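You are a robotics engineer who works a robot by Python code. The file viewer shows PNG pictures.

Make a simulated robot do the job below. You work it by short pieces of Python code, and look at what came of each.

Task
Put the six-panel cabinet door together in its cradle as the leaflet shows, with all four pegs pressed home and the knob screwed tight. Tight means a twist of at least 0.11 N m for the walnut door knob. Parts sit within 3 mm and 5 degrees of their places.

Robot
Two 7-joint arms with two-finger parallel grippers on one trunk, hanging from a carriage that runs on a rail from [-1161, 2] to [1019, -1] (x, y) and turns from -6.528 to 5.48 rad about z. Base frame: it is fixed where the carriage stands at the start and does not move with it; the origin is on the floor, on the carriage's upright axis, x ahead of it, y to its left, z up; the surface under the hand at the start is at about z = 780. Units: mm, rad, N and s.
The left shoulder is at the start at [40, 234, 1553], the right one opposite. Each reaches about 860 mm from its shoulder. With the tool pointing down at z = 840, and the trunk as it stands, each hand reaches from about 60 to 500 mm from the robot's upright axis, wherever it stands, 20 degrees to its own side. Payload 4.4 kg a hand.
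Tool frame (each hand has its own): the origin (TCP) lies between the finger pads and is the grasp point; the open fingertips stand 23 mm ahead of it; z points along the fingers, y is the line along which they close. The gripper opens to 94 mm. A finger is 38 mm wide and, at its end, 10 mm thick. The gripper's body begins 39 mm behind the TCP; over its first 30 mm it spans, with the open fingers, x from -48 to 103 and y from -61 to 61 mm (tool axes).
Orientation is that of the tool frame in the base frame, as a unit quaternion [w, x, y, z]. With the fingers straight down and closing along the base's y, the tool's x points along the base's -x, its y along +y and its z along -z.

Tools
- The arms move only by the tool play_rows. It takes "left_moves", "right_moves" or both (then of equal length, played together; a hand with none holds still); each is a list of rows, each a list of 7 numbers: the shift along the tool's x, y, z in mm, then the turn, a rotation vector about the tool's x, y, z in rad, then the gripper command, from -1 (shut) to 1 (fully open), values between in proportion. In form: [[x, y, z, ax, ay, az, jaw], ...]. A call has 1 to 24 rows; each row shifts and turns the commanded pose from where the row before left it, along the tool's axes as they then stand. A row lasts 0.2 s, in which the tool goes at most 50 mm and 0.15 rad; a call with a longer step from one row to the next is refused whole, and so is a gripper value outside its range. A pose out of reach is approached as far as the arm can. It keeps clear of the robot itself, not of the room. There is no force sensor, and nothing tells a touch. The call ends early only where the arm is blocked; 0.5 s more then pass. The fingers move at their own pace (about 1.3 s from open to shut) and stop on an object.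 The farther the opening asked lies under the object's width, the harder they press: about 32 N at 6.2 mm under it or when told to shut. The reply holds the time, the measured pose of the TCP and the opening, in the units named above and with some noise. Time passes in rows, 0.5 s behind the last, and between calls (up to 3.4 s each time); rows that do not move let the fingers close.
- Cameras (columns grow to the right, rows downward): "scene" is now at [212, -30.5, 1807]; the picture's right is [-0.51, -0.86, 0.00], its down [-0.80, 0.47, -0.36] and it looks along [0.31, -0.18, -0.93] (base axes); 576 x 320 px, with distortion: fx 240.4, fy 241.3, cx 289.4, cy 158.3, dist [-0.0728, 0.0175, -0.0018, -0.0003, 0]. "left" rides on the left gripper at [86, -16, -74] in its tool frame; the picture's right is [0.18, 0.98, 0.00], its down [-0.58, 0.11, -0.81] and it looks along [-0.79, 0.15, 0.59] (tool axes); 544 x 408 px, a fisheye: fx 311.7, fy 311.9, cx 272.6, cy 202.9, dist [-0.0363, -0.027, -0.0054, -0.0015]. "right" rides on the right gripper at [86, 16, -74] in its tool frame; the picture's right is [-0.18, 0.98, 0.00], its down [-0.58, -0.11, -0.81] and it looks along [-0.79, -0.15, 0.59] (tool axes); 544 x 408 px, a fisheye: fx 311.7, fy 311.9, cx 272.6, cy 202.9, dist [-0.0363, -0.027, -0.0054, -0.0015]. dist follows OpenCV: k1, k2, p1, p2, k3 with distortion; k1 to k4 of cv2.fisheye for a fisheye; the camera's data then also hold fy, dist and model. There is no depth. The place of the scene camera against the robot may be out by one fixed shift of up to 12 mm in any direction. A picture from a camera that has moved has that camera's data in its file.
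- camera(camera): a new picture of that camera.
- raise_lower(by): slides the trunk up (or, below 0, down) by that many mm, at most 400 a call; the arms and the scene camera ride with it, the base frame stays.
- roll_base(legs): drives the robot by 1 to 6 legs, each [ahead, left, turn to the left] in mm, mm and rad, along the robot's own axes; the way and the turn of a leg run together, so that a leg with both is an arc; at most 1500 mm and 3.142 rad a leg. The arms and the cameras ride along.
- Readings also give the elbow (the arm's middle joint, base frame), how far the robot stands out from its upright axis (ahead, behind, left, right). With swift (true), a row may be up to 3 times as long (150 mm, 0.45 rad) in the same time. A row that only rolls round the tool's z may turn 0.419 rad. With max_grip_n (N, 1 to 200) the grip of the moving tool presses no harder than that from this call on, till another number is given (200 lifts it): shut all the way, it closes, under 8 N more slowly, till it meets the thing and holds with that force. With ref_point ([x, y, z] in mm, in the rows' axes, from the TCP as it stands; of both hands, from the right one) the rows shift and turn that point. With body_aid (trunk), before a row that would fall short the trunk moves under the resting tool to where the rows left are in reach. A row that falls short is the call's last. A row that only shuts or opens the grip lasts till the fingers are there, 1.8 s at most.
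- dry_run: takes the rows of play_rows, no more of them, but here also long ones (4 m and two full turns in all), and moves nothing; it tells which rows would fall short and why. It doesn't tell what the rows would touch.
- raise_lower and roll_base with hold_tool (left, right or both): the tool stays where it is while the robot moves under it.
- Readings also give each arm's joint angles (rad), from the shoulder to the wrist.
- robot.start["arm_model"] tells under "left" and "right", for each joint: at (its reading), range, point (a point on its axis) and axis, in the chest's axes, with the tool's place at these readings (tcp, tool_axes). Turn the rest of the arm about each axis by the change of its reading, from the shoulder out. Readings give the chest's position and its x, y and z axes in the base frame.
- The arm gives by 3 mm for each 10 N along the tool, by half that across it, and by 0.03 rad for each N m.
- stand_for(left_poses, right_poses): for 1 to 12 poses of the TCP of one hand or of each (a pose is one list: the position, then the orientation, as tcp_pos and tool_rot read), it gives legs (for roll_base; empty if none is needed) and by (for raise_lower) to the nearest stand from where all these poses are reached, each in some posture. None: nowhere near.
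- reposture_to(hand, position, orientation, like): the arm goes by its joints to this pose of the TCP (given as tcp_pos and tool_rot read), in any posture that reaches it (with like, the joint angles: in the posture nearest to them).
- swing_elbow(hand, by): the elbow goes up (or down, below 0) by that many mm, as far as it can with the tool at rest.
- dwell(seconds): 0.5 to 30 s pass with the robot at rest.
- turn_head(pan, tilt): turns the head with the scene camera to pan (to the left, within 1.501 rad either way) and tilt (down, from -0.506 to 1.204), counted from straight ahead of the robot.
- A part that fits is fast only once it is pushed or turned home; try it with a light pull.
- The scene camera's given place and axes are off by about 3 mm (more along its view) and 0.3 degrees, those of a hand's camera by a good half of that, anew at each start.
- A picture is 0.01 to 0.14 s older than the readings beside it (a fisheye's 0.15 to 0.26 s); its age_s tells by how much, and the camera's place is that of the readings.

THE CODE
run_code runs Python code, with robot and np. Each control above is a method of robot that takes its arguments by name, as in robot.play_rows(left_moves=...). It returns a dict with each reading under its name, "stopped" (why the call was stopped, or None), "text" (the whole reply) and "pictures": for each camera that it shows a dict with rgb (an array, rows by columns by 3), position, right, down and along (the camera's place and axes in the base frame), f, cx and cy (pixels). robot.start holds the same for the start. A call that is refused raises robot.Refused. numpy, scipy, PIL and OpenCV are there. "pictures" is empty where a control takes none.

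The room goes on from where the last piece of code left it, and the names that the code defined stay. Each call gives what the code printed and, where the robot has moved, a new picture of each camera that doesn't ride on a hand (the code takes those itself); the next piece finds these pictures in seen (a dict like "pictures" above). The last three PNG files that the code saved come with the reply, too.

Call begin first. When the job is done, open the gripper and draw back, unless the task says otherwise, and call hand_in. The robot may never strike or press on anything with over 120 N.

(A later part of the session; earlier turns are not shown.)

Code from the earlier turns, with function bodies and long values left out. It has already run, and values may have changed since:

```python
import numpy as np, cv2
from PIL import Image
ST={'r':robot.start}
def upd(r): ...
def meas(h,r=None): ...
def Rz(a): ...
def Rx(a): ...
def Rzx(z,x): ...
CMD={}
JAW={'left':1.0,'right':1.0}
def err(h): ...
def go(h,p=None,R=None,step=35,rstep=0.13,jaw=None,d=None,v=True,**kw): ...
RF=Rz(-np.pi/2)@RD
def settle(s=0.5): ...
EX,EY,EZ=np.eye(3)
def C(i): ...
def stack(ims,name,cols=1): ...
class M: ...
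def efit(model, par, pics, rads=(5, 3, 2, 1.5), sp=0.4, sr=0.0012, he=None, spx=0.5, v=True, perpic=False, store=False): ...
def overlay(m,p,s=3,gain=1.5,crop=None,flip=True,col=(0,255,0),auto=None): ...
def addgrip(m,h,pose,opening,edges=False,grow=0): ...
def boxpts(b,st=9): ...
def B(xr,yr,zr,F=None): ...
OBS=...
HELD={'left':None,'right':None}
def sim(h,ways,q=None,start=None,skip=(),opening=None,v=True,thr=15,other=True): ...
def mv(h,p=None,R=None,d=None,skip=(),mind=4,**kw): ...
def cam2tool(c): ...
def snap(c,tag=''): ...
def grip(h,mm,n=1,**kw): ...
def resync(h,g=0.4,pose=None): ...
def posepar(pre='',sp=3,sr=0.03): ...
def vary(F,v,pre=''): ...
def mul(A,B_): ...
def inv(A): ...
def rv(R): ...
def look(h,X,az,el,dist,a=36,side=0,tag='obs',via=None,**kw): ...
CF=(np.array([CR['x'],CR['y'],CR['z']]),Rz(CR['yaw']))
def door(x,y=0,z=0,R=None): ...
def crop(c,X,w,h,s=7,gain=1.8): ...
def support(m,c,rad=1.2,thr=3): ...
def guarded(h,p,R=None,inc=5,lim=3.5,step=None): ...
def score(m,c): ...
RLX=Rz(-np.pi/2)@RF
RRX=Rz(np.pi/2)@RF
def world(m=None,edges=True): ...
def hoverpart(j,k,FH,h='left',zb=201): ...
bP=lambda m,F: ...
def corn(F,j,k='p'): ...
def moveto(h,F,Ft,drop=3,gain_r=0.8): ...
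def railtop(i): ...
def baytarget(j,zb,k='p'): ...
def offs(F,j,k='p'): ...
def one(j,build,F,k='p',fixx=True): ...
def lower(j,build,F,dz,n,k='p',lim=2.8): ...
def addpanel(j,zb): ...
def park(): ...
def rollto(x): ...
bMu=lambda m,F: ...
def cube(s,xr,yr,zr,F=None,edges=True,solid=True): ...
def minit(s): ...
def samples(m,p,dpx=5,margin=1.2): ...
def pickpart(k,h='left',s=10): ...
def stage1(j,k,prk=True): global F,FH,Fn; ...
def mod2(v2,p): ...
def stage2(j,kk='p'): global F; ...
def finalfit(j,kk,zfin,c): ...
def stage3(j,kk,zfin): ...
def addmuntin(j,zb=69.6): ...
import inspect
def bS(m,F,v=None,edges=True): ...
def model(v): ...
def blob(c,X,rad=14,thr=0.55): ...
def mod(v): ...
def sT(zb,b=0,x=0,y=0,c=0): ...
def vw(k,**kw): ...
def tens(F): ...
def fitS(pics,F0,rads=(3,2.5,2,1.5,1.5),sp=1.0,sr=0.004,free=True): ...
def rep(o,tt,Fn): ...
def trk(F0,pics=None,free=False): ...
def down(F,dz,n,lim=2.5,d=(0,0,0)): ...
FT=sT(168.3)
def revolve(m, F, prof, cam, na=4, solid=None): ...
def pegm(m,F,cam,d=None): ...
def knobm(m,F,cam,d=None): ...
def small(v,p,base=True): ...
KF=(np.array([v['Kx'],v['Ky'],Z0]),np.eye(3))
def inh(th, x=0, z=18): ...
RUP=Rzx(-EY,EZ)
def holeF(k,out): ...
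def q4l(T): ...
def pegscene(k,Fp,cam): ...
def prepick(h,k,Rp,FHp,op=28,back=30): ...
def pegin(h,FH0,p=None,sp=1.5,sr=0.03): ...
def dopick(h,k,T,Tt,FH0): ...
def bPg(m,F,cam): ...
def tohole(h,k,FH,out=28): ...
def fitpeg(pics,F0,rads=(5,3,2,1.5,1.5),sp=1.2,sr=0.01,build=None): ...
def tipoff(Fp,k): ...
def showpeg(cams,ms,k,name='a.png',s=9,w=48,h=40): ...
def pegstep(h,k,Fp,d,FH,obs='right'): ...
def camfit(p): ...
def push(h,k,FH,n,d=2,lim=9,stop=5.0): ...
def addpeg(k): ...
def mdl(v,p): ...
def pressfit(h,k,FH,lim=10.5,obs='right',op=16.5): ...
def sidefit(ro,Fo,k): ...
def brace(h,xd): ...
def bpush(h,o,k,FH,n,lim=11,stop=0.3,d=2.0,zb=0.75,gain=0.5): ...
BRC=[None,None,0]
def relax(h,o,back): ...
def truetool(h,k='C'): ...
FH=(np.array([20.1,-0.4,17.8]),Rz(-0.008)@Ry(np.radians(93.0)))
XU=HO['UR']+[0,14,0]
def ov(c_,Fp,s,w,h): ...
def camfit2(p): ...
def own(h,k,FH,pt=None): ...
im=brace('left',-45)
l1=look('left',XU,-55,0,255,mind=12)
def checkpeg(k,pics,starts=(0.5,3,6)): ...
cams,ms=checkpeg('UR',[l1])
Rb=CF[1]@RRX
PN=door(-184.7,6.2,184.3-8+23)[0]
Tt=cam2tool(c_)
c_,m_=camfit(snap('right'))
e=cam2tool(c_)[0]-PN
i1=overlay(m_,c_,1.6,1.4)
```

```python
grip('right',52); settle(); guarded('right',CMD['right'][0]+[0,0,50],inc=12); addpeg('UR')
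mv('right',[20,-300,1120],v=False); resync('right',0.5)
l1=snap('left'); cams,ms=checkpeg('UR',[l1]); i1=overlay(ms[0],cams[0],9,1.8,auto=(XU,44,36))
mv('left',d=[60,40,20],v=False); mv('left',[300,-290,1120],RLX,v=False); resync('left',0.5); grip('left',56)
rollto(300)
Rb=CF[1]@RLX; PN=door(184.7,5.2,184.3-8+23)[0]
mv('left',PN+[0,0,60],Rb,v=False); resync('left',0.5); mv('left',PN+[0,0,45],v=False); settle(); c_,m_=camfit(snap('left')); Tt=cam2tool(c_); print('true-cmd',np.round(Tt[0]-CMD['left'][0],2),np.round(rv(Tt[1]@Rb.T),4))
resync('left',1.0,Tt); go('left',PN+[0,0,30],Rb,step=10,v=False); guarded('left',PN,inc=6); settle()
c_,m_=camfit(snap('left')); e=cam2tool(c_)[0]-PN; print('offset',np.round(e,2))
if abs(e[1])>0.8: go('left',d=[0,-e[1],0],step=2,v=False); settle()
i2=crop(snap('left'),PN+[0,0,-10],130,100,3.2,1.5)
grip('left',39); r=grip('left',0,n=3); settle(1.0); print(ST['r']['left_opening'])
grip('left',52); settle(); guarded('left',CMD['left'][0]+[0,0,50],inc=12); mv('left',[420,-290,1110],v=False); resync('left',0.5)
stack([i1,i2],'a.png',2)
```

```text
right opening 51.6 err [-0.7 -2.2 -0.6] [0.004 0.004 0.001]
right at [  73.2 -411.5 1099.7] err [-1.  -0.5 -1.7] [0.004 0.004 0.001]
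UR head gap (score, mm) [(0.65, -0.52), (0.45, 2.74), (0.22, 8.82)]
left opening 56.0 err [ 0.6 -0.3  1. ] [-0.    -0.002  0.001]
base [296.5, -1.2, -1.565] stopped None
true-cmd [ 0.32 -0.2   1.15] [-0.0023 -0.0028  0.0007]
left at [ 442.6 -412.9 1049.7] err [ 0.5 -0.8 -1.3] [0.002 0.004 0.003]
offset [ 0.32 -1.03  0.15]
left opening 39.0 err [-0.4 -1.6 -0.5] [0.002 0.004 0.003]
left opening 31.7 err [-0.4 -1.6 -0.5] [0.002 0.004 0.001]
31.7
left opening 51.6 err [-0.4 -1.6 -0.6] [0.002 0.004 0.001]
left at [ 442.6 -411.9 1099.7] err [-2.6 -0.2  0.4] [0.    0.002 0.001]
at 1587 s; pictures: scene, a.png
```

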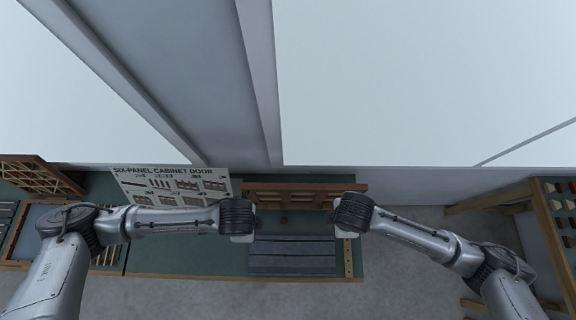

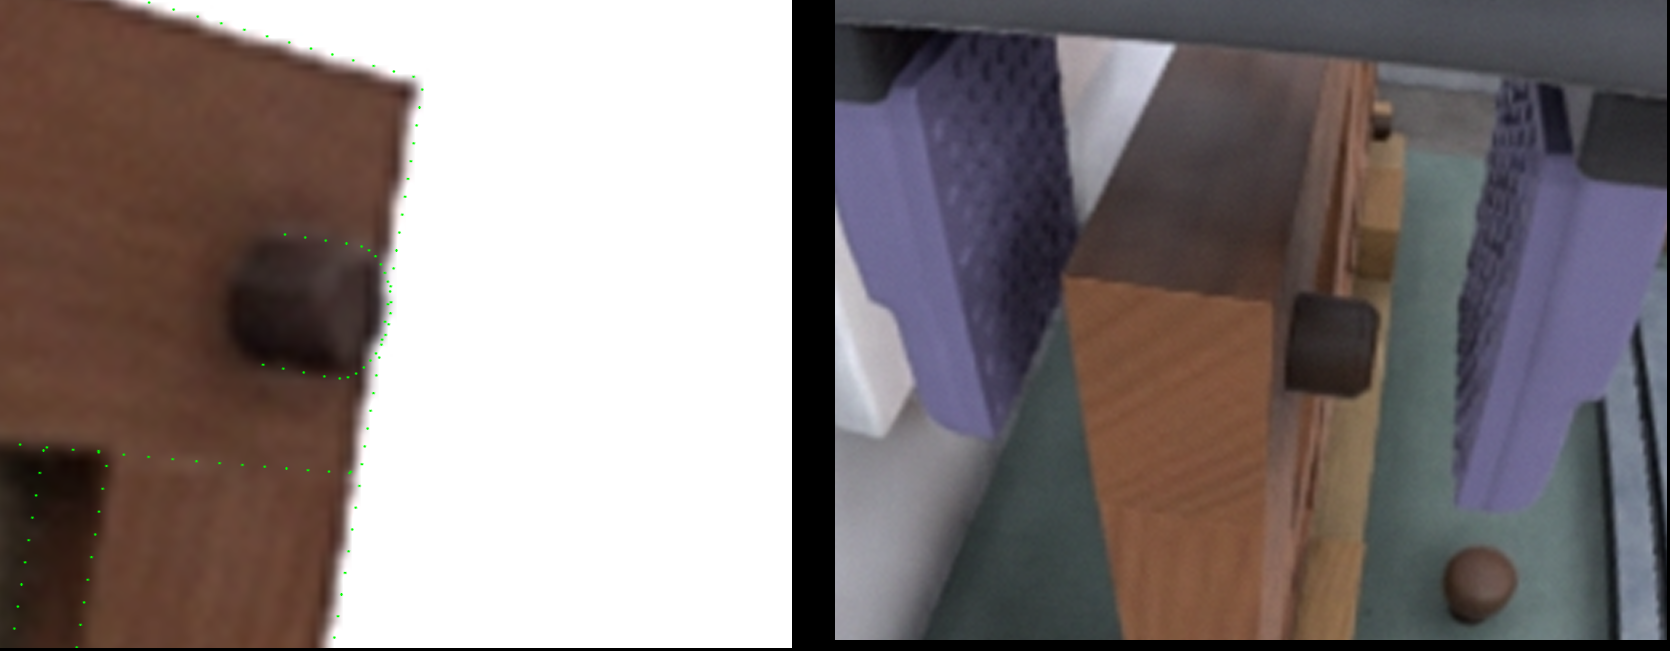

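```python
mv('right',[90,-260,1100],RF,v=False); resync('right',0.5)
rollto(190)
SG=35.0
def knobT(K,lean): 
    R=Rx(-np.radians(lean))@RF; return (K[0]+[0,0,20]-R[:,2]*(SG-20),R)
T=knobT(KF,6); print(np.round(T[0],1),np.round(T[1][:,2],3))
mv('left',[330,-280,1000],RF,v=False); resync('left',0.5); grip('left',44)
sim('left',[(T[0]+[0,10,80],T[1]),T],skip=('knob',),thr=25)
def knobscene(K,cam):
    m=world(); m.cube((125,464),(-285,-130),(780,796),None,False); return knobm(m,K,cam)
def measknob(h,K):
    p=snap(h); cam=C(p)['position']
    v,cams,ms=efit(lambda v:knobscene((K[0]+[v['x'],v['y'],0],K[1]),cam),dict(x=(0,1),y=(0,1)),[p],rads=(6,4,3,2,1.5,1.5),sp=1.0,sr=0.002)
    K=(K[0]+[v['x'],v['y'],0],K[1]); Tt=cam2tool(cams[0]); print('support',support(knobm(M(),K,cam),cams[0]),'true-cmd',np.round(Tt[0]-CMD[h][0],2),np.round(rv(Tt[1]@CMD[h][1].T),4))
    Image.fromarray(overlay(ms[0],cams[0],2.6,1.6,(0,0,544,290))).save('pick.png'); return K,Tt
mv('left',T[0]+[0,10,80],T[1],v=False); resync('left',0.5); mv('left',T[0]+[0,3,32],v=False,skip=('knob',)); settle()
KF,Tt=measknob('left',KF)
```

```text
base [189.9, -2.8, -1.564] stopped None
[ 328.  -339.3  815.9] [ 0.    -0.105 -0.995]
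left opening 43.7 err [ 0.8 -0.5 -0.1] [ 0.001 -0.001 -0.001]
  -> [ 328. -329.  896.] q [ 0.29  0.44 -1.22  1.41  0.37 -1.08  1.05] e 0.0 {}
  -> [ 328. -339.  816.] q [ 0.31  0.27 -1.24  0.97  0.4  -0.82  0.95] e 0.0 {'hand-table': 11.1, 'hand-blockL': 20.1, 'hand-rail1': 23.3, 'arm-rail1': 24.6}
x=-0.15(0.15)  y=-0.03(0.17)
   pic (616, 315, 0.37) dp [-0.6  -0.83  0.42] [ 0.4 -0.7  1.1]
support (0.7368421052631579, 76) true-cmd [-0.63 -0.45 -0.29] [-0.0011 -0.001   0.0013]
at 1599 s; pictures: scene, pick.png
```

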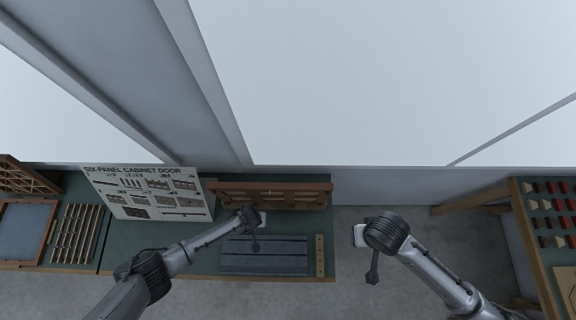

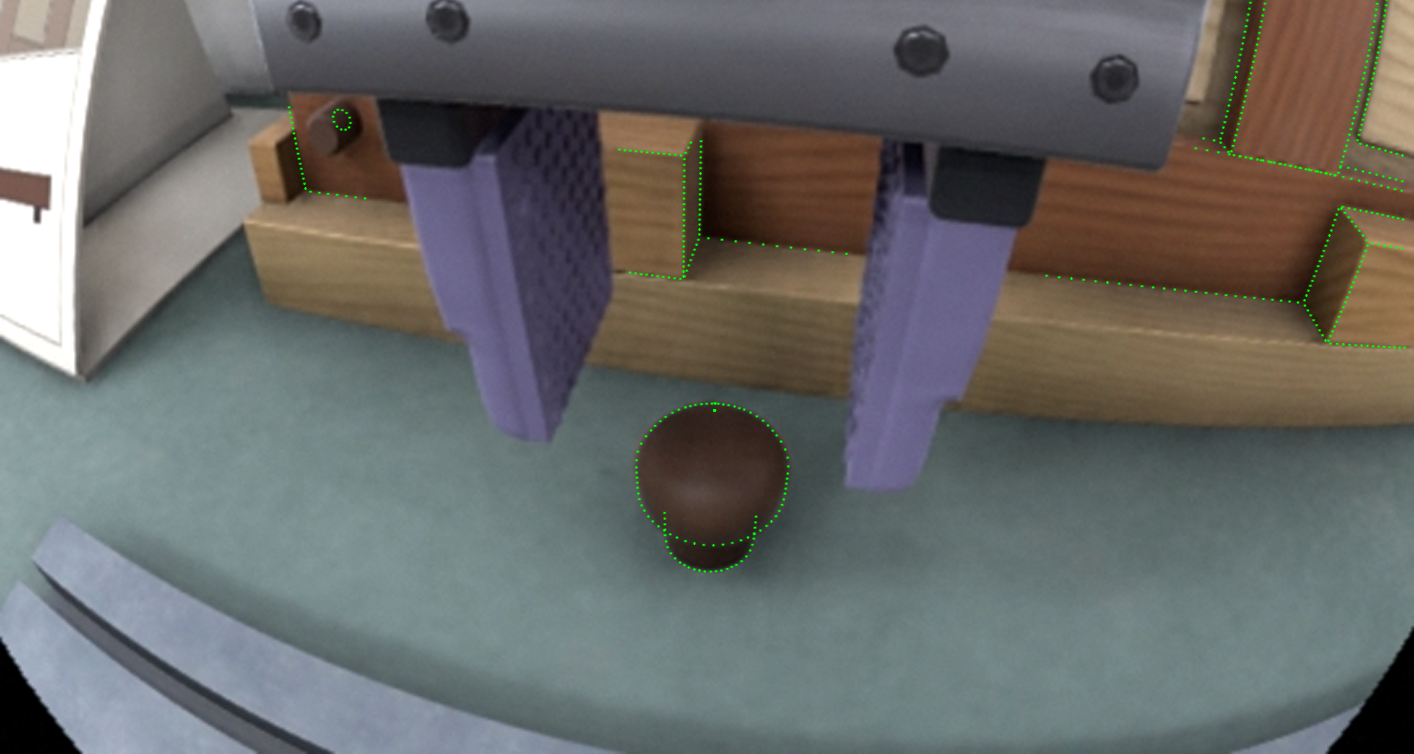

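```python
h='left'; T=knobT(KF,6); resync(h,1.0,Tt); go(h,T[0]+[0,1.5,18],T[1],step=8,v=False); guarded(h,T[0],inc=5); settle()
grip(h,33); r=grip(h,0); assert 25<r['left_opening']<30
go(h,d=[0,0,6],step=4,v=False); go(h,d=[0,25,0],step=8,v=False); guarded(h,T[0]+[0,25,0.2],inc=2,lim=2); settle()
grip(h,42); settle()
KF=(KF[0]+[0,25,0],KF[1]); OBS['knob']=B((-14,14),(-14,14),(0,30),KF)
T=knobT(KF,0); go(h,d=[0,0,20],step=8,v=False); mv(h,T[0]+[0,0,20],T[1],skip=('knob',),v=False); settle()
KF,Tt=measknob(h,KF); print(KF[0])
```

```text
left at [ 327.8 -339.3  815.9] err [ 0.1  1.9 -0.4] [ 0.004  0.001 -0.003]
left opening 32.8 err [1.  1.1 1.1] [ 0.004  0.001 -0.003]
left opening 27.4 err [1.  1.1 1.1] [ 0.004  0.001 -0.003]
left at [ 327.8 -314.3  816.1] err [-1.3  0.4  0.3] [ 0.004  0.001 -0.003]
left opening 42.2 err [-1.1  0.3  0.2] [ 0.004  0.001 -0.003]
x=-1.10(0.29)  y=-0.65(0.33)
   pic (617, 208, 0.44) dp [ 0.54 -1.32 -0.69] [ 0.3 -0.6  0.7]
support (0.7261904761904762, 84) true-cmd [-1.14 -0.28  0.25] [-0.0009  0.0018 -0.0019]
[ 326.7369629  -316.55716712  781.        ]
at 1611 s; pictures: scene, pick.png
```

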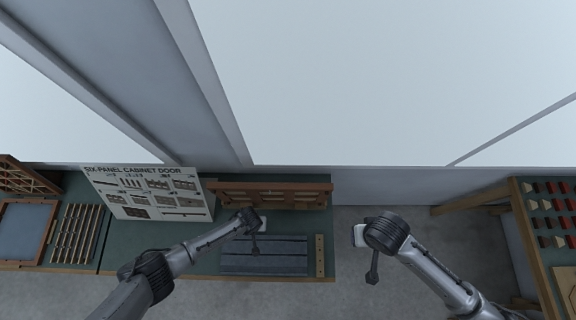

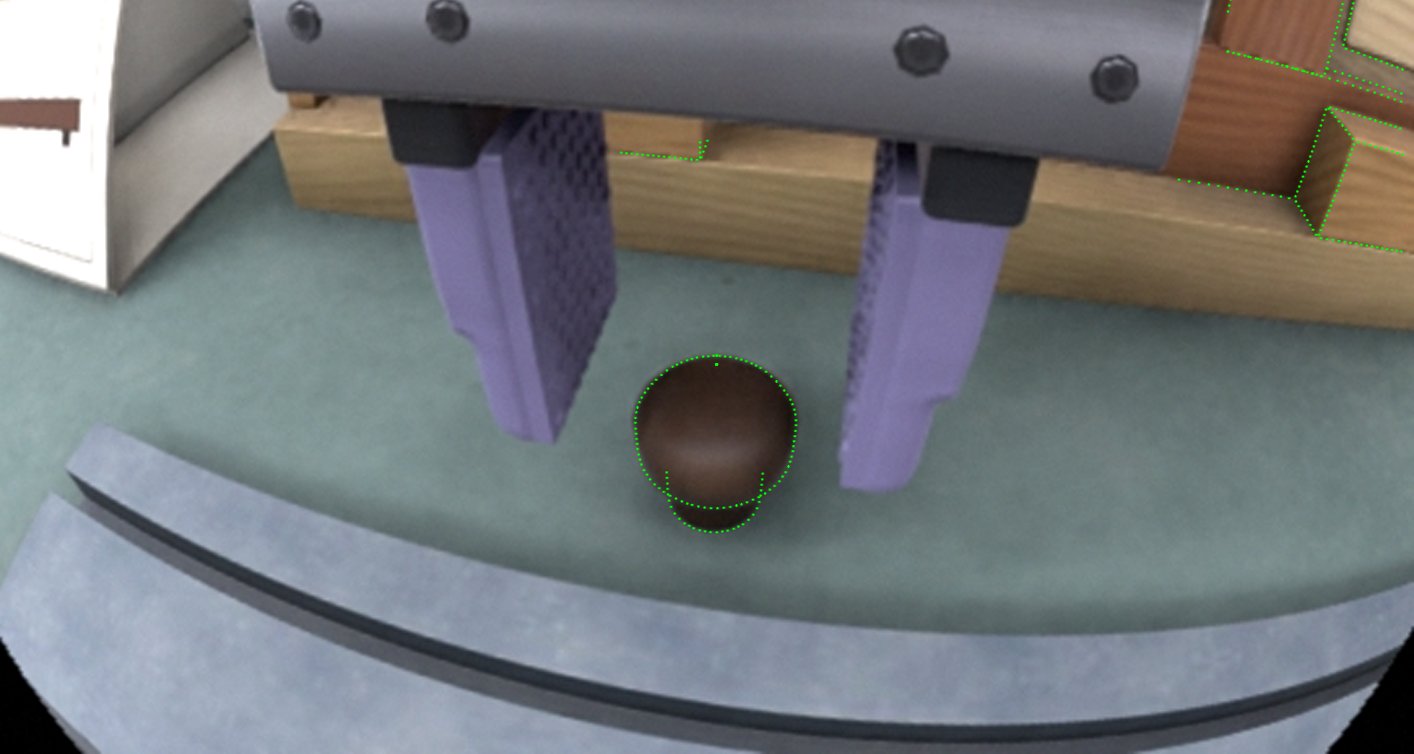

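```python
T=knobT(KF,0); resync(h,1.0,Tt); guarded(h,T[0]+[0,0,3.5],T[1],inc=5); settle()
grip(h,33); r=grip(h,0,n=3,max_grip_n=12); settle(1.0)
def kz():
    p=snap(h); cam=C(p)['position']
    v,cams,ms=efit(lambda v:knobscene(KF,cam),dict(dummy=(0,1)),[p],rads=(6,4,3,2,1.5),sp=1.0,sr=0.002,v=False); return cam2tool(cams[0])[0]
z0=kz()[2]; c0=CMD[h][0][2]; m0=meas(h)[0][2]
for i in range(12):
    go(h,d=[0,0,-1.5],step=1.5,v=False); z=kz()[2]
    print('cmd %.1f  camera %.2f  reading %.1f  lag %.1f  opening %.1f'%(CMD[h][0][2]-c0,z-z0,meas(h)[0][2]-m0,(z-z0)-(CMD[h][0][2]-c0),ST['r']['left_opening']))
    if z-z0<-5: break
go(h,d=[0,0,(z-z0)-(CMD[h][0][2]-c0)],step=2,v=False); grip(h,40,max_grip_n=200); settle(); print(err(h))
```

```text
left at [ 326.7 -316.6  819.5] err [1.3 1.7 0.3] [ 0.001  0.001 -0.   ]
left opening 33.0 err [1.5 1.9 0.2] [-0.001  0.001  0.003]
left opening 27.9 err [1.6 1.8 0.2] [-0.001  0.001  0.003]
cmd -1.5  camera 0.07  reading -0.1  lag 1.6  opening 27.9
cmd -3.0  camera -0.68  reading -1.0  lag 2.3  opening 27.9
cmd -4.5  camera -0.91  reading -2.6  lag 3.6  opening 28.0
cmd -6.0  camera -2.23  reading -3.0  lag 3.8  opening 28.0
cmd -7.5  camera -3.59  reading -4.5  lag 3.9  opening 28.0
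cmd -9.0  camera -4.79  reading -6.5  lag 4.2  opening 28.0
cmd -10.5  camera -7.16  reading -7.6  lag 3.3  opening 28.0
left opening 40.0 err [ 1.4  1.3 -0.4] [ 0.    -0.     0.003]
(array([ 1.5,  1.3, -0.4]), array([ 0.   , -0.   ,  0.003]))
at 1624 s; pictures: scene
```

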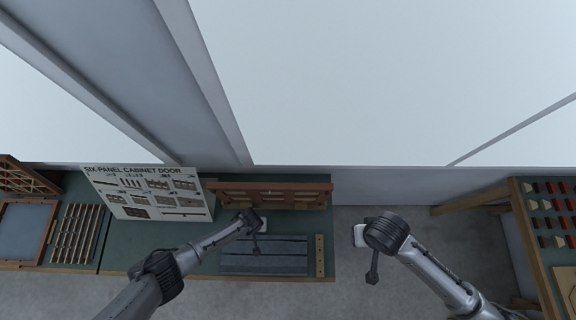

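```python
go(h,T[0]+[0,0,6],step=5,v=False); go(h,T[0],step=3,v=False); settle(); KF,Tt=measknob(h,KF); T=knobT(KF,0); e=Tt[0]-T[0]; print('offset',np.round(e,2))
if np.abs(e[:2]).max()>0.4:
    go(h,d=[-e[0],-e[1],3],step=3,v=False); go(h,d=[0,0,-3],step=3,v=False); settle(); KF,Tt=measknob(h,KF); print('offset',np.round(Tt[0]-knobT(KF,0)[0],2))
FK=mul(inv(Tt),KF); print(np.round(FK[0],2),np.round(FK[1][:,2],4))
grip(h,33); r=grip(h,0,n=2); settle()
go(h,d=[0,4,30],step=8,v=False); settle()
def knobin(h,F0,p=None):
    p=p or snap(h); cam=C(p)['position']; Tc=cam2tool(C(p))
    v,cams,ms=efit(lambda v:knobm(M(),mul(Tc,vary(F0,v)),cam),{**{k:(0,0.4) for k in 'xyz'},**{k:(0,0.006) for k in 'abc'}},[p],rads=(4,3,2,1.5),sp=1e-3,sr=1e-6,v=False)
    Fh=vary(F0,v); print('in hand',np.round(Fh[0],2),'axis',np.round(Fh[1][:,2],3)); return Fh,overlay(ms[0],cams[0],6,1.8,auto=(mul(Tc,Fh)[0]+mul(Tc,Fh)[1][:,2]*15,60,60))
FK,im=knobin(h,(FK[0]*[1,0,1],FK[1])); Image.fromarray(im).save('a.png')
OBS.pop('knob'); HELD[h]=FK[0]+boxpts(((-7,7),(-7,7),(0,12)),4)@FK[1].T; KF0=KF; KF=None
```

```text
x=0.31(0.34)  y=0.60(0.45)
   pic (626, 169, 0.39) dp [-1.04 -1.31 -0.82] [0.5 1.5 0.2]
support (0.7111111111111111, 90) true-cmd [ 0.7  -0.38 -1.31] [0.0014 0.0032 0.0032]
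offset [ 0.39 -0.98 -1.31]
x=-0.22(0.34)  y=0.13(0.45)
   pic (627, 169, 0.41) dp [-0.39 -0.83  0.2 ] [0.2 1.5 0.6]
support (0.6626506024096386, 83) true-cmd [-0.36 -0.24 -0.52] [0.0017 0.0041 0.0039]
offset [-0.84  0.01 -0.52]
[-0.07  0.98 34.48] [ 0.0017 -0.0041 -1.    ]
left opening 32.9 err [1.9 1.7 0.7] [ 0.    -0.     0.003]
left opening 27.3 err [1.9 1.8 0.7] [ 0.    -0.     0.003]
in hand [-0.18 -0.02 34.38] axis [ 0.006 -0.005 -1.   ]
at 1631 s; pictures: scene, pick.png, a.png
```

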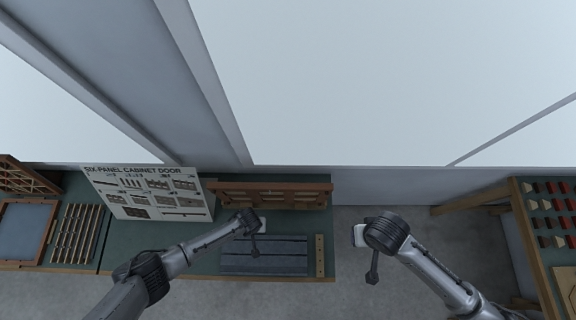

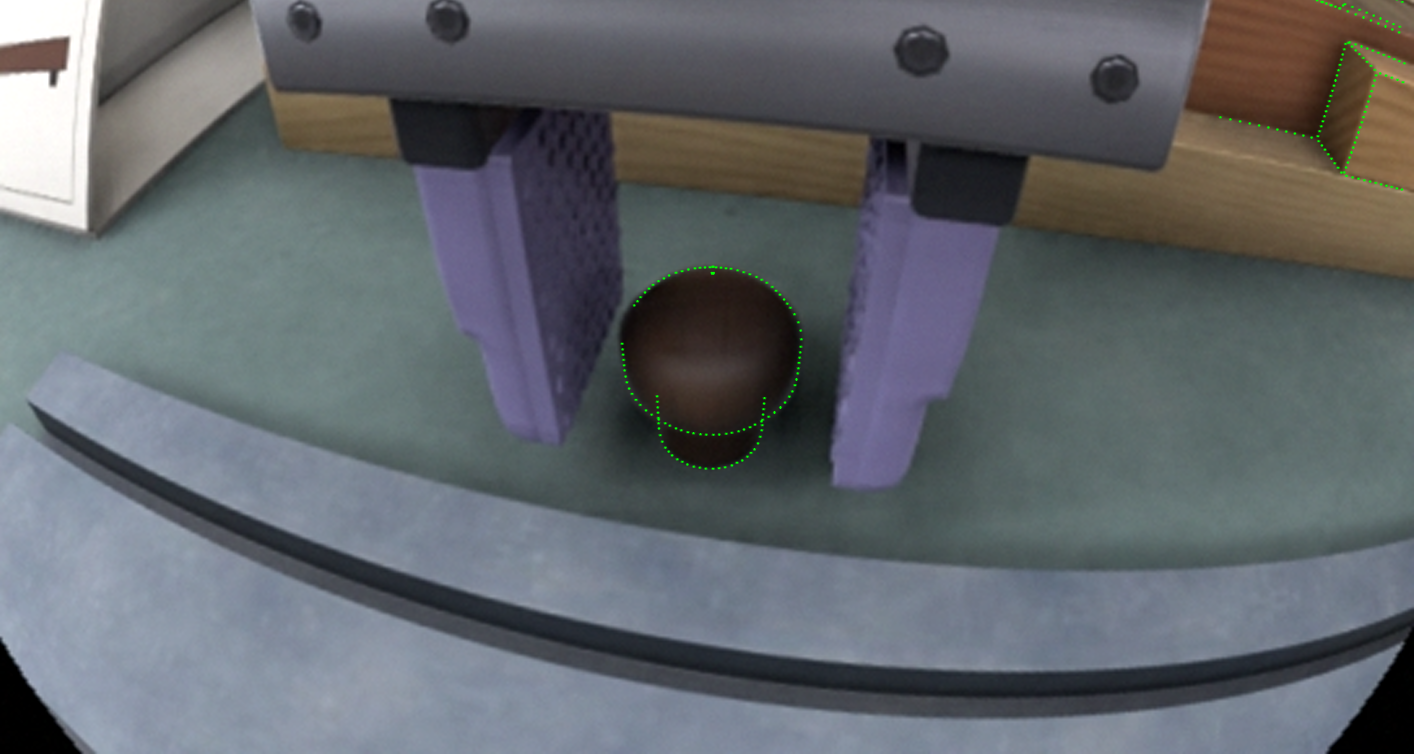

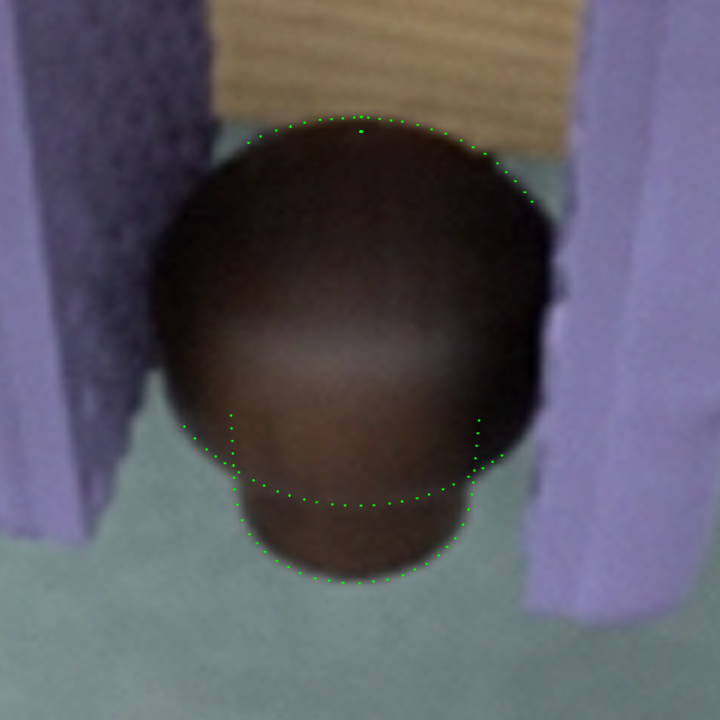

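```python
SP=door(0,11,188.3)[0]
def knobpose(out,ang):  # tool pose with the knob's foot 'out' from the face; ang = clockwise roll from camera-up
    R=CF[1]@RUP@Rz(ang); return (SP+CF[1]@np.array([0,out+FK[0][2],0]),R)
print(robot.start['arm_model']['left'].keys() if isinstance(robot.start['arm_model']['left'],dict) else robot.start['arm_model']['left'])
mv(h,d=[0,40,100],v=False); mv(h,[300,-270,1040],v=False); resync(h,0.5)
T=knobpose(60,-np.pi); sim(h,[T]+[knobpose(20,a) for a in (-3.6,-2.4,-1.2,0,1.2,1.6)],thr=30)
```

```text
dict_keys(['at', 'range', 'point', 'axis', 'slides', 'tcp', 'tool_axes'])
  -> [ 258. -313. 1039.] q [ 0.16  0.39 -1.49  1.52 -1.43 -1.42  1.99] e 0.0 {}
  -> [ 258. -353. 1039.] q [ 0.2   0.37 -1.44  1.48 -1.4  -1.35  2.46] e 0.0003 {'held-dp1_90': 26.5, 'held-tstile': 19.9, 'hand-stud': 22.6, 'held-stud': 9.0}
  -> [ 258. -353. 1039.] q [ 0.25  0.37 -1.51  1.48 -1.36 -1.39  1.27] e 0.0003 {'held-dp1_90': 26.4, 'held-tstile': 19.9, 'hand-stud': 22.6, 'held-stud': 9.0}
  -> [ 258. -353. 1039.] q [ 0.3   0.37 -1.6   1.48 -1.3  -1.45  0.09] e 0.0003 {'held-dp1_90': 26.4, 'held-tstile': 19.9, 'hand-stud': 22.6, 'held-stud': 9.0}
  -> [ 258. -353. 1039.] q [ 0.37  0.37 -1.7   1.48 -1.23 -1.52 -1.09] e 0.0003 {'held-dp1_90': 26.4, 'held-tstile': 19.9, 'hand-stud': 22.6, 'held-stud': 9.0}
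  -> [ 258. -353. 1039.] q [ 0.45  0.35 -1.83  1.48 -1.14 -1.61 -2.26] e 0.0003 {'held-dp1_90': 26.5, 'held-tstile': 19.9, 'hand-stud': 22.6, 'held-stud': 9.0}
  -> [ 258. -353. 1039.] q [ 0.49  0.35 -1.88  1.48 -1.11 -1.64 -2.64] e 0.0003 {'held-dp1_90': 26.7, 'held-tstile': 19.9, 'hand-stud': 22.7, 'held-stud': 9.0}
at 1633 s; pictures: scene
```

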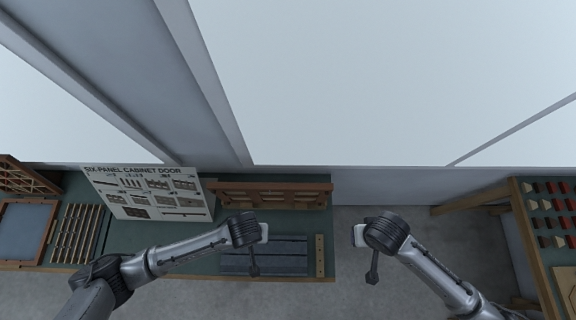

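```python
print(robot.start['arm_model']['left']['range'])
T=knobpose(60,-np.pi); mv(h,T[0],T[1],v=False); resync(h,0.5); T=knobpose(20,-np.pi); mv(h,T[0]+[0,14,0],T[1],v=False); resync(h,0.5); mv(h,T[0],T[1],step=7); settle()
XS=SP+[0,12,0]
ro=look('right',XS,62,3,285,mind=14); print(np.round(CMD['right'][0]))
sim(h,[knobpose(20,a) for a in (-3.4,-2.4,-1.2,0,0.6,1.2)],thr=45)
lo=snap('left')
def studm(m,cam): revolve(m,(SP,CF[1]@Rzx(EY,EZ)),[(0,3.0),(9.5,3.0),(11,2.0)],cam,solid='open0'); return m
def knobst(m,F,cam): knobm(m,F,cam); return studm(m,cam)
def koff(F):
    t=CF[1].T@(F[0]-SP); a=CF[1].T@F[1][:,2]; print('  foot x %.2f z %.2f out %.2f | axis x %.3f z %.3f'%(t[0],t[2],t[1],a[0],a[2])); return t
Fk,cams,ms=fitpeg([lo,ro],mul(CMD[h],FK),build=knobst,sr=0.004); koff(Fk); koff(mul(cam2tool(cams[0]),FK))
stack([overlay(m,c,7,1.8,auto=(XS,60,50)) for m,c in zip(ms,cams)],'a.png',2)
```

```text
[[-1.15192, 2.96706], [-0.40143, 2.56563], [-2.56563, 2.56563], [0.03491, 2.51327], [-2.86234, 2.86234], [-2.00713, 2.00713], [-3.00197, 3.00197]]
left cmd [ 257.9 -352.5 1038.7] err [-0.6 -0.7 -1.5] [ 0.002 -0.002  0.005] open 27.3
[ 108. -318. 1072.]
  -> [ 258. -353. 1039.] q [ 0.21  0.37 -1.46  1.47 -1.39 -1.36  2.27] e 0.0002 {'hand-rail1': 37.7, 'held-rail1': 43.2, 'hand-rail2': 35.6, 'held-rail2': 42.2, 'hand-dp1_90': 37.4, 'held-dp1_90': 26.7, 'hand-tstile': 31.4, 'held-tstile': 19.9, 'hand-stud': 22.7, 'held-stud': 9.0}
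  -> [ 258. -353. 1039.] q [ 0.25  0.37 -1.52  1.47 -1.35 -1.4   1.27] e 0.0002 {'hand-rail1': 35.6, 'held-rail1': 42.3, 'hand-rail2': 35.8, 'held-rail2': 42.4, 'hand-ten1': 43.9, 'hand-ten2': 43.9, 'hand-dp1_90': 37.4, 'held-dp1_90': 26.4, 'hand-tstile': 31.4, 'held-tstile': 19.9, 'hand-stud': 22.6, 'held-stud': 9.0}
  -> [ 258. -353. 1039.] q [ 0.31  0.37 -1.6   1.47 -1.3  -1.46  0.09] e 0.0002 {'hand-rail1': 35.7, 'held-rail1': 42.2, 'hand-rail2': 35.6, 'held-rail2': 42.0, 'hand-ten1': 44.1, 'hand-ten2': 44.1, 'hand-dp1_90': 37.4, 'held-dp1_90': 26.4, 'hand-tstile': 31.4, 'held-tstile': 19.9, 'hand-stud': 22.6, 'held-stud': 9.0}
  -> [ 258. -353. 1039.] q [ 0.38  0.37 -1.71  1.47 -1.23 -1.53 -1.09] e 0.0002 {'hand-rail1': 35.6, 'held-rail1': 42.3, 'hand-rail2': 35.6, 'held-rail2': 42.1, 'hand-ten1': 43.9, 'hand-ten2': 43.9, 'hand-dp1_90': 37.4, 'held-dp1_90': 26.4, 'hand-tstile': 31.4, 'held-tstile': 19.9, 'hand-stud': 22.6, 'held-stud': 9.0}
  -> [ 258. -353. 1039.] q [ 0.42  0.36 -1.77  1.47 -1.19 -1.57 -1.67] e 0.0002 {'hand-rail1': 35.6, 'held-rail1': 42.0, 'hand-rail2': 38.0, 'held-rail2': 43.3, 'hand-ten1': 43.9, 'hand-ten2': 43.9, 'hand-dp1_90': 37.4, 'held-dp1_90': 26.5, 'hand-tstile': 31.4, 'held-tstile': 19.9, 'hand-stud': 22.6, 'held-stud': 9.0}
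  -> [ 258. -353. 1039.] q [ 0.46  0.35 -1.84  1.47 -1.14 -1.61 -2.25] e 0.0002 {'hand-rail1': 39.5, 'held-rail1': 42.7, 'hand-rail2': 35.6, 'held-rail2': 42.2, 'hand-ten1': 43.9, 'hand-ten2': 43.9, 'hand-dp1_90': 37.4, 'held-dp1_90': 26.5, 'hand-tstile': 31.4, 'held-tstile': 19.9, 'hand-stud': 22.6, 'held-stud': 9.0, 'other': 16.3}
  foot x -0.28 z -1.45 out 20.99 | axis x -0.004 z -0.006
  foot x -0.10 z -0.15 out 18.72 | axis x -0.007 z -0.007
at 1642 s; pictures: scene, a.png
```

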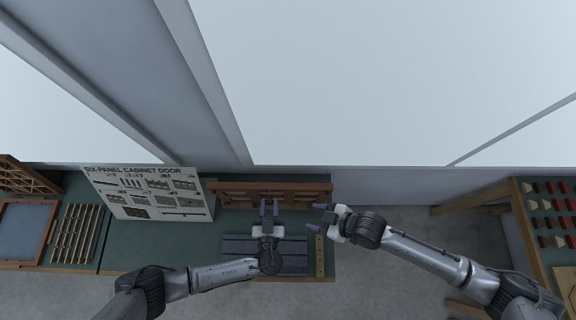

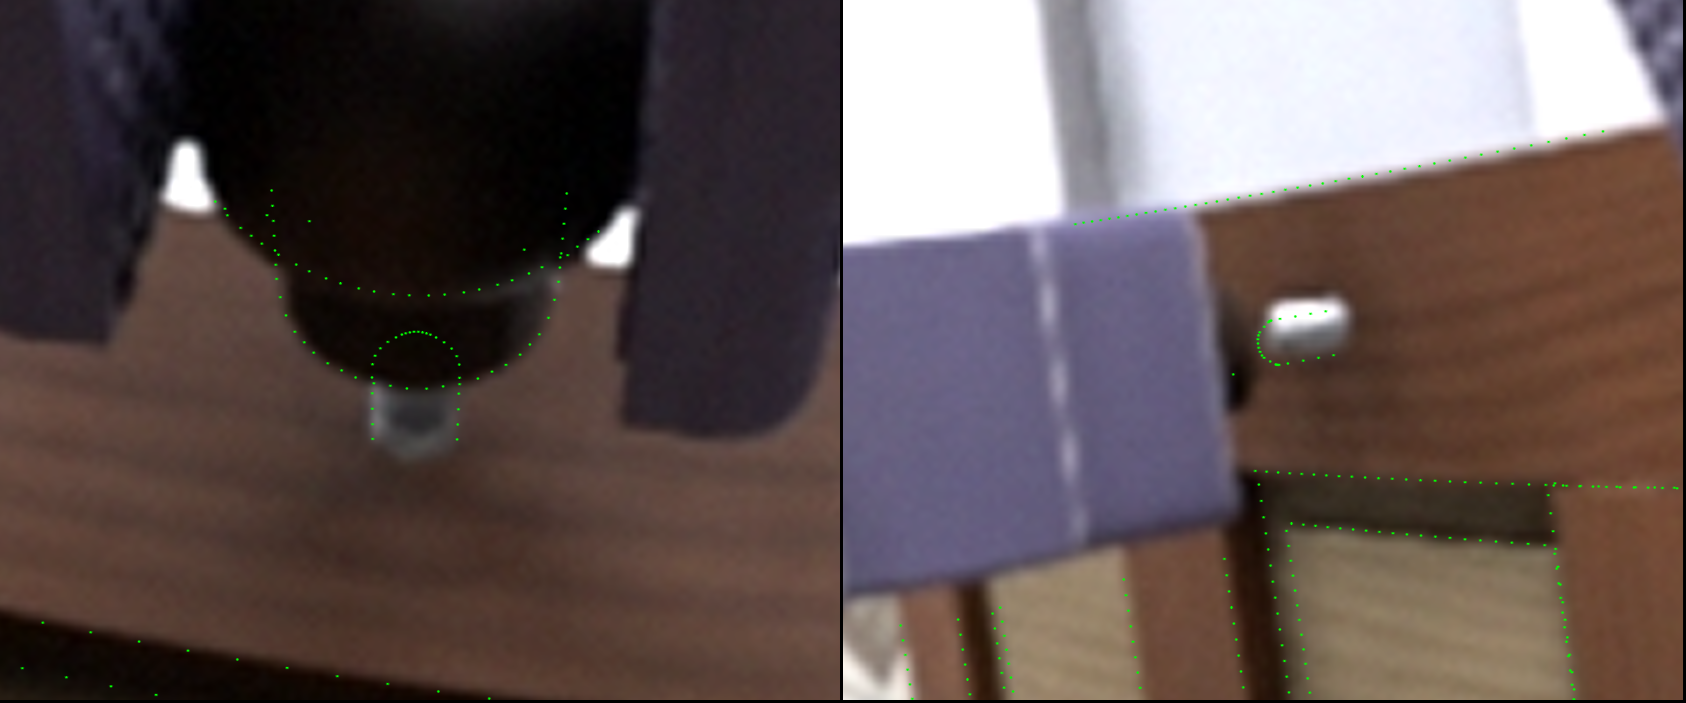

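```python
def roll(h,da,adv=0,st=0.3,**kw):
    n=int(np.ceil(abs(da)/st-1e-9)); p0,R0=CMD[h]
    if adv==0:
        rows=[[0,0,0,0,0,da/n,JAW[h]]]*n
    else:
        n=int(np.ceil(abs(da)/min(st,0.145)-1e-9)); rows=[[0,0,adv/n,0,0,da/n,JAW[h]]]*n
    for i in range(0,n,24):
        r=upd(robot.play_rows(**{h+'_moves':rows[i:i+24]},**kw)); assert not r['stopped'],r['stopped']
    CMD[h]=(p0+R0[:,2]*adv,R0@Rz(da)); ANG[0]+=da
ANG=[-np.pi]
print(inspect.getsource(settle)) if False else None
roll(h,np.pi/2); settle(); print(err(h))
lo2=snap('left'); ro2=snap('right')
def fitk(pics,F0,free=True):
    cp={p['id']:C(p)['position'] for p in pics}
    def model(v_,p):
        m=world(); knobm(m,vary(F0,v_),cp[p['id']])
        revolve(m,(SP+[v_['sx'],v_['sy'],v_['sz']],CF[1]@Rzx(EY,EZ)),[(0,3.0),(9.5,3.0),(11,2.0)],cp[p['id']],solid='open0')
        for k in CMD:
            if p['cam']!=k: addgrip(m,k,p['tools'][k],p['opens'][k],grow=1.0)
        return m
    par=posepar('',1.0,0.004); par.update(sx=(0,0.3),sy=(0,0.5),sz=(0,0.7))
    v_,cams,ms=efit(model,par,pics,rads=(4,3,2,1.5,1.5),sp=1.2,sr=0.003,perpic=True,v=False); print('stud',[round(float(v_[k]),2) for k in ('sx','sy','sz')]); return vary(F0,v_),cams,ms
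Fk,cams,ms=fitk([lo2,ro2],mul(CMD[h],FK)); koff(Fk); koff(mul(cam2tool(cams[0]),FK))
stack([overlay(m,c,8,1.8,auto=(XS,55,50)) for m,c in zip(ms,cams)],'a.png',2)
```

```text
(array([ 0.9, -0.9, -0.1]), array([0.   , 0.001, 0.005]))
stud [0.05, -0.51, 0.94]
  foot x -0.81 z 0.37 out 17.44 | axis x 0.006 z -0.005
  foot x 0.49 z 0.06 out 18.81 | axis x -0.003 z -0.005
at 1644 s; pictures: scene, a.png
```

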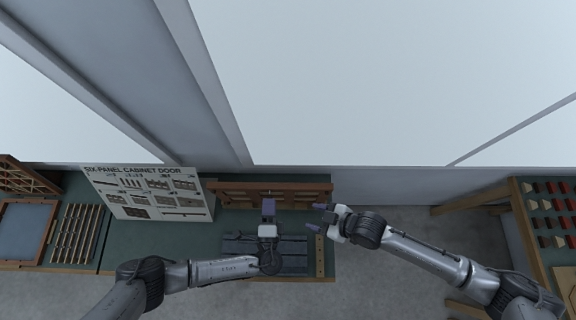

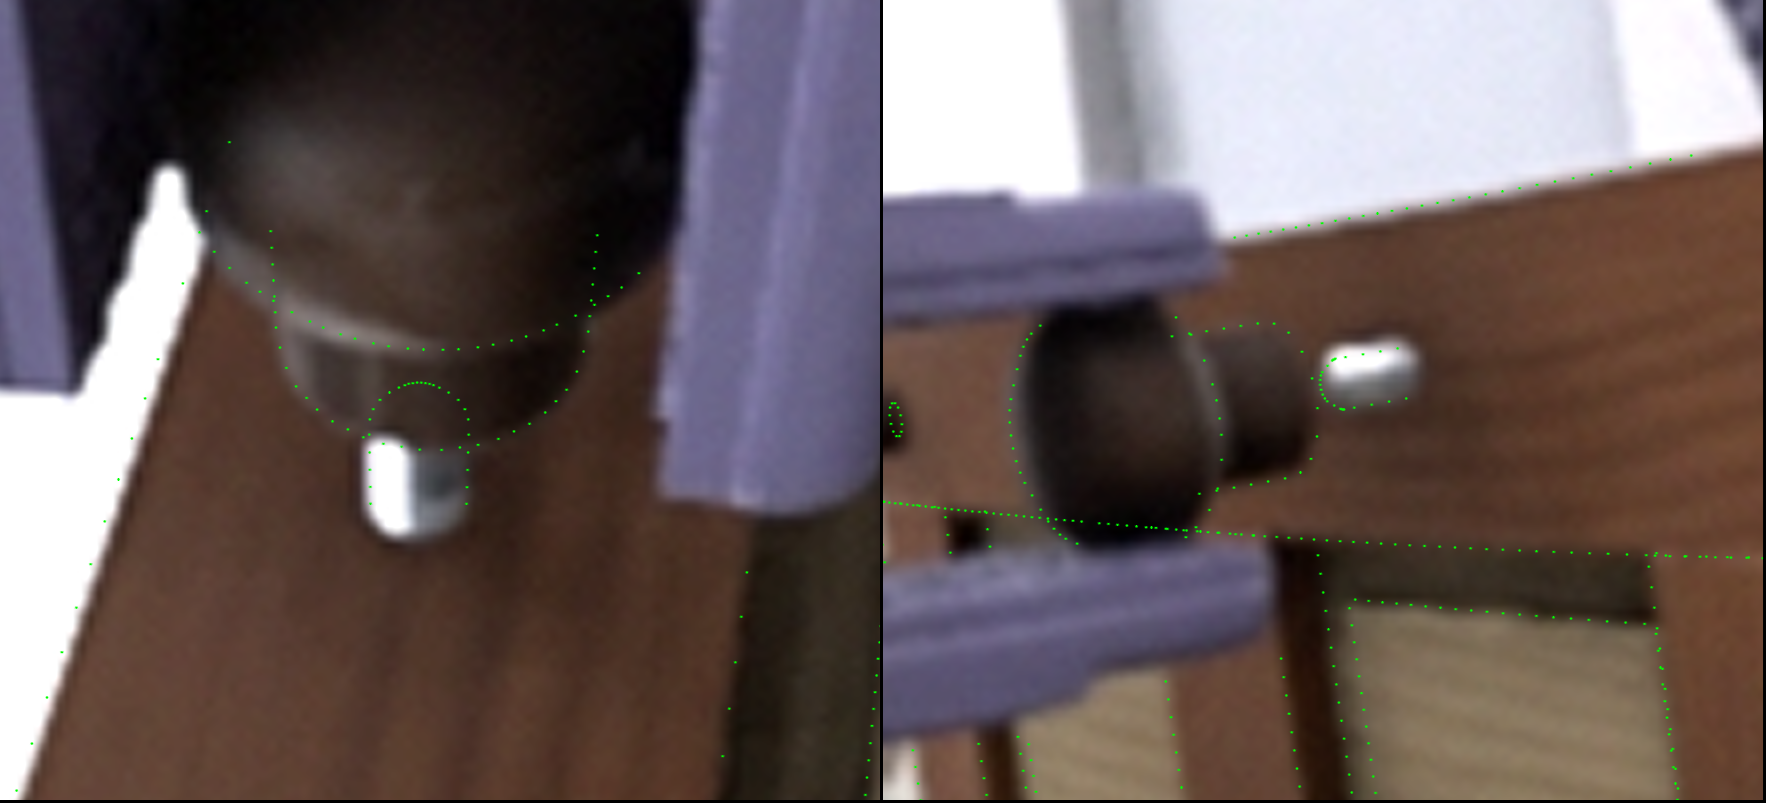

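```python
def kown(p=None):
    p=p or snap('left'); c_,m_=camfit(p); Tt=cam2tool(c_); t=CF[1].T@(mul(Tt,FK)[0]-SP); lag=CF[1].T@(Tt[0]-CMD['left'][0])
    print('ang %.2f foot out %.2f x %.2f z %.2f | cmd out %.1f lag'%(ANG[0],t[1],t[0],t[2],(CF[1].T@(mul(CMD['left'],FK)[0]-SP))[1]),np.round(lag,1),'err',*err('left')); return t,lag,c_
t,lag,c_=kown(); lag0=lag[1]
go(h,d=[-0.2,-5.5,0.45],step=2.5,v=False); t,lag,c_=kown(); ims=[crop(snap('right'),XS,45,36,8,1.8)]
for i in range(9):
    go(h,d=[0,-1.3,0],step=1.5,v=False); t,lag,c_=kown()
    if lag[1]-lag0>2.0: break
ims+=[crop(snap('right'),XS,45,36,8,1.8),crop(c_,XS,45,36,8,1.8)]; stack(ims,'a.png',2)
```

```text
ang -1.57 foot out 19.16 x 1.67 z 0.21 | cmd out 20.0 lag [ 1.6 -0.8  0.2] err [ 0.9 -0.9 -0.1] [0.    0.001 0.005]
ang -1.57 foot out 15.14 x 1.31 z 1.11 | cmd out 14.5 lag [1.4 0.6 0.7] err [-1.3 -0.8 -0.9] [0.    0.001 0.005]
ang -1.57 foot out 13.20 x 0.72 z 0.61 | cmd out 13.2 lag [0.8 0.  0.2] err [-0.   0.6 -0.9] [0.    0.001 0.005]
ang -1.57 foot out 12.13 x 0.88 z 0.51 | cmd out 11.9 lag [1.  0.2 0.1] err [-0.3  0.2  0.3] [0.    0.001 0.005]
ang -1.57 foot out 9.24 x 1.61 z 0.80 | cmd out 10.6 lag [ 1.7 -1.4  0.4] err [-0.6 -0.9 -0.5] [0.    0.001 0.005]
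ang -1.57 foot out 9.55 x 1.39 z 1.17 | cmd out 9.3 lag [1.5 0.2 0.8] err [-0.4  0.5 -1.7] [0.    0.001 0.005]
ang -1.57 foot out 8.43 x 1.21 z 0.99 | cmd out 8.0 lag [1.3 0.4 0.6] err [-0.4  0.7  0.1] [0.    0.001 0.005]
ang -1.57 foot out 6.80 x 1.44 z 0.91 | cmd out 6.7 lag [1.6 0.1 0.5] err [-0.6 -0.8  0. ] [0.    0.001 0.005]
ang -1.57 foot out 5.46 x 1.56 z 0.99 | cmd out 5.4 lag [1.7 0.1 0.6] err [-0.5  0.8 -0.7] [0.    0.001 0.005]
ang -1.57 foot out 5.07 x 1.57 z 1.09 | cmd out 4.1 lag [1.7 1.  0.6] err [ 1.6 -0.4 -0.4] [0.    0.001 0.005]
ang -1.57 foot out 4.39 x 1.30 z 1.16 | cmd out 2.8 lag [1.4 1.6 0.5] err [ 0.1 -0.9  0. ] [0.    0.001 0.005]
at 1649 s; pictures: scene, a.png
```

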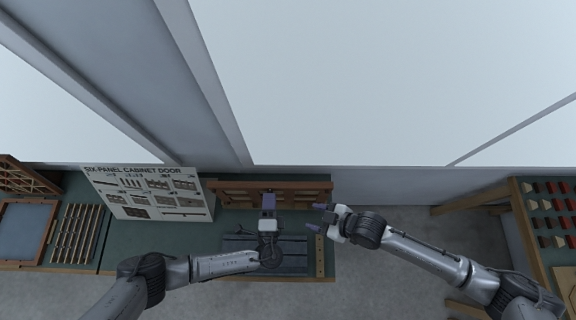

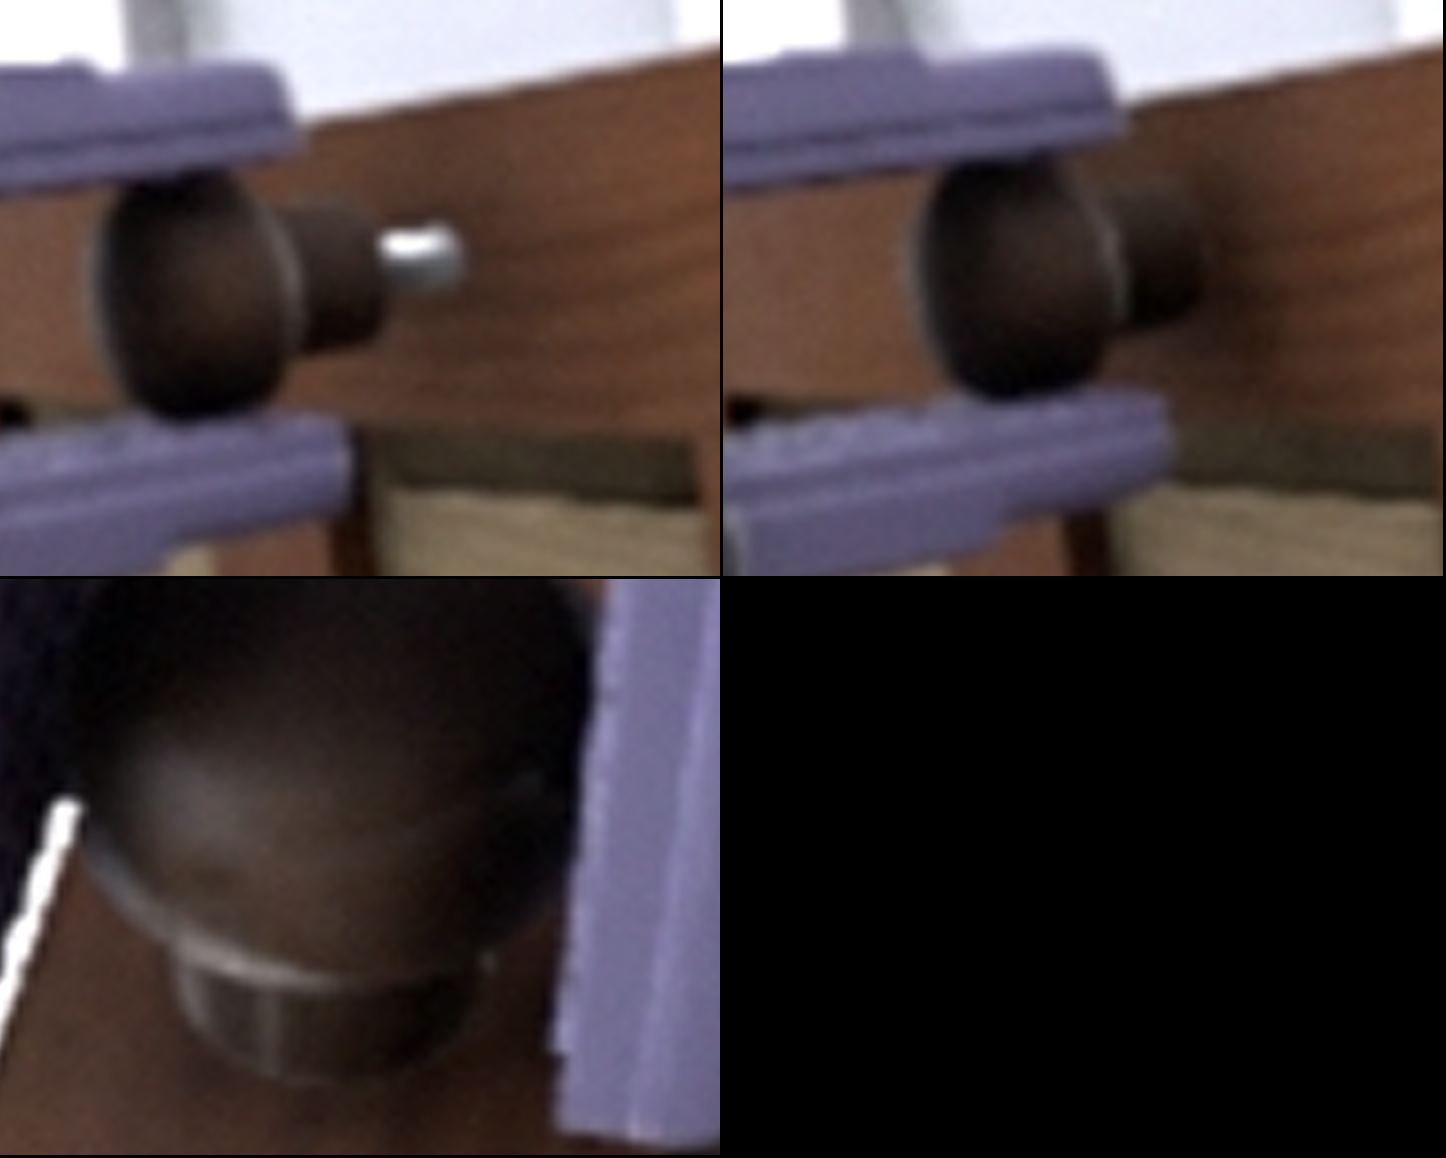

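```python
mv('right',[90,-310,1130],v=False); mv('right',[130,-330,1135],RRX,v=False); resync('right',0.5); mv('right',[232,-421,1122],RRX,mind=12); resync('right',0.5); settle()
sim(h,[(CMD[h][0],CF[1]@RUP@Rz(a)) for a in (-3.4,-2.4,-1.2,0,0.6,1.2)],thr=22,skip=('stud','tstile'),opening=40)
def gapim(p,s=12): return crop(p,SP+[0,12,0],36,30,s,2.0)
g0=snap('right')
roll(h,1.35,adv=0.3); kown(); g1=snap('right')
roll(h,1.35,adv=0.3); t,lag,c_=kown(); g2=snap('right')
stack([gapim(g0),gapim(g1),gapim(g2),crop(c_,XS,54,45,8,1.8)],'a.png',2)
```

```text
right cmd [ 232. -421. 1122.] err [ 1.  -1.4 -0.2] [ 0.002  0.002 -0.002] open 51.6
  -> [ 258. -370. 1039.] q [ 0.23  0.36 -1.44  1.45 -1.38 -1.33  2.27] e 0.0001 {'hand-rail1': 18.5, 'hand-rail2': 18.3, 'hand-dp1_90': 20.2, 'held-dp1_90': 10.2}
  -> [ 258. -370. 1039.] q [ 0.27  0.37 -1.51  1.45 -1.34 -1.37  1.28] e 0.0001 {'hand-rail1': 18.6, 'hand-rail2': 18.3, 'hand-dp1_90': 20.2, 'held-dp1_90': 10.2}
  -> [ 258. -370. 1039.] q [ 0.33  0.37 -1.6   1.45 -1.27 -1.44  0.1 ] e 0.0001 {'hand-rail1': 20.1, 'hand-rail2': 18.3, 'hand-dp1_90': 20.2, 'held-dp1_90': 10.2}
  -> [ 258. -370. 1039.] q [ 0.41  0.36 -1.71  1.45 -1.2  -1.51 -1.08] e 0.0001 {'hand-rail1': 18.6, 'hand-rail2': 18.3, 'hand-dp1_90': 20.2, 'held-dp1_90': 10.1}
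  -> [ 258. -370. 1039.] q [ 0.45  0.35 -1.78  1.45 -1.15 -1.55 -1.66] e 0.0001 {'hand-rail1': 18.5, 'hand-rail2': 20.6, 'hand-dp1_90': 20.2, 'held-dp1_90': 10.3}
  -> [ 258. -370. 1039.] q [ 0.5   0.34 -1.85  1.45 -1.1  -1.6  -2.24] e 0.0002 {'hand-rail2': 18.4, 'hand-dp1_90': 20.2, 'held-dp1_90': 10.2}
ang -0.22 foot out 4.65 x 0.13 z 1.87 | cmd out 2.5 lag [0.3 2.1 1.3] err [-0.3 -0.8  0.4] [ 0.001 -0.002  0.007]
ang 1.13 foot out 4.05 x -0.83 z 1.04 | cmd out 2.2 lag [-1.2  1.8  0.2] err [-0.4 -0.5  0. ] [-0.002  0.     0.004]
at 1660 s; pictures: scene, a.png
```

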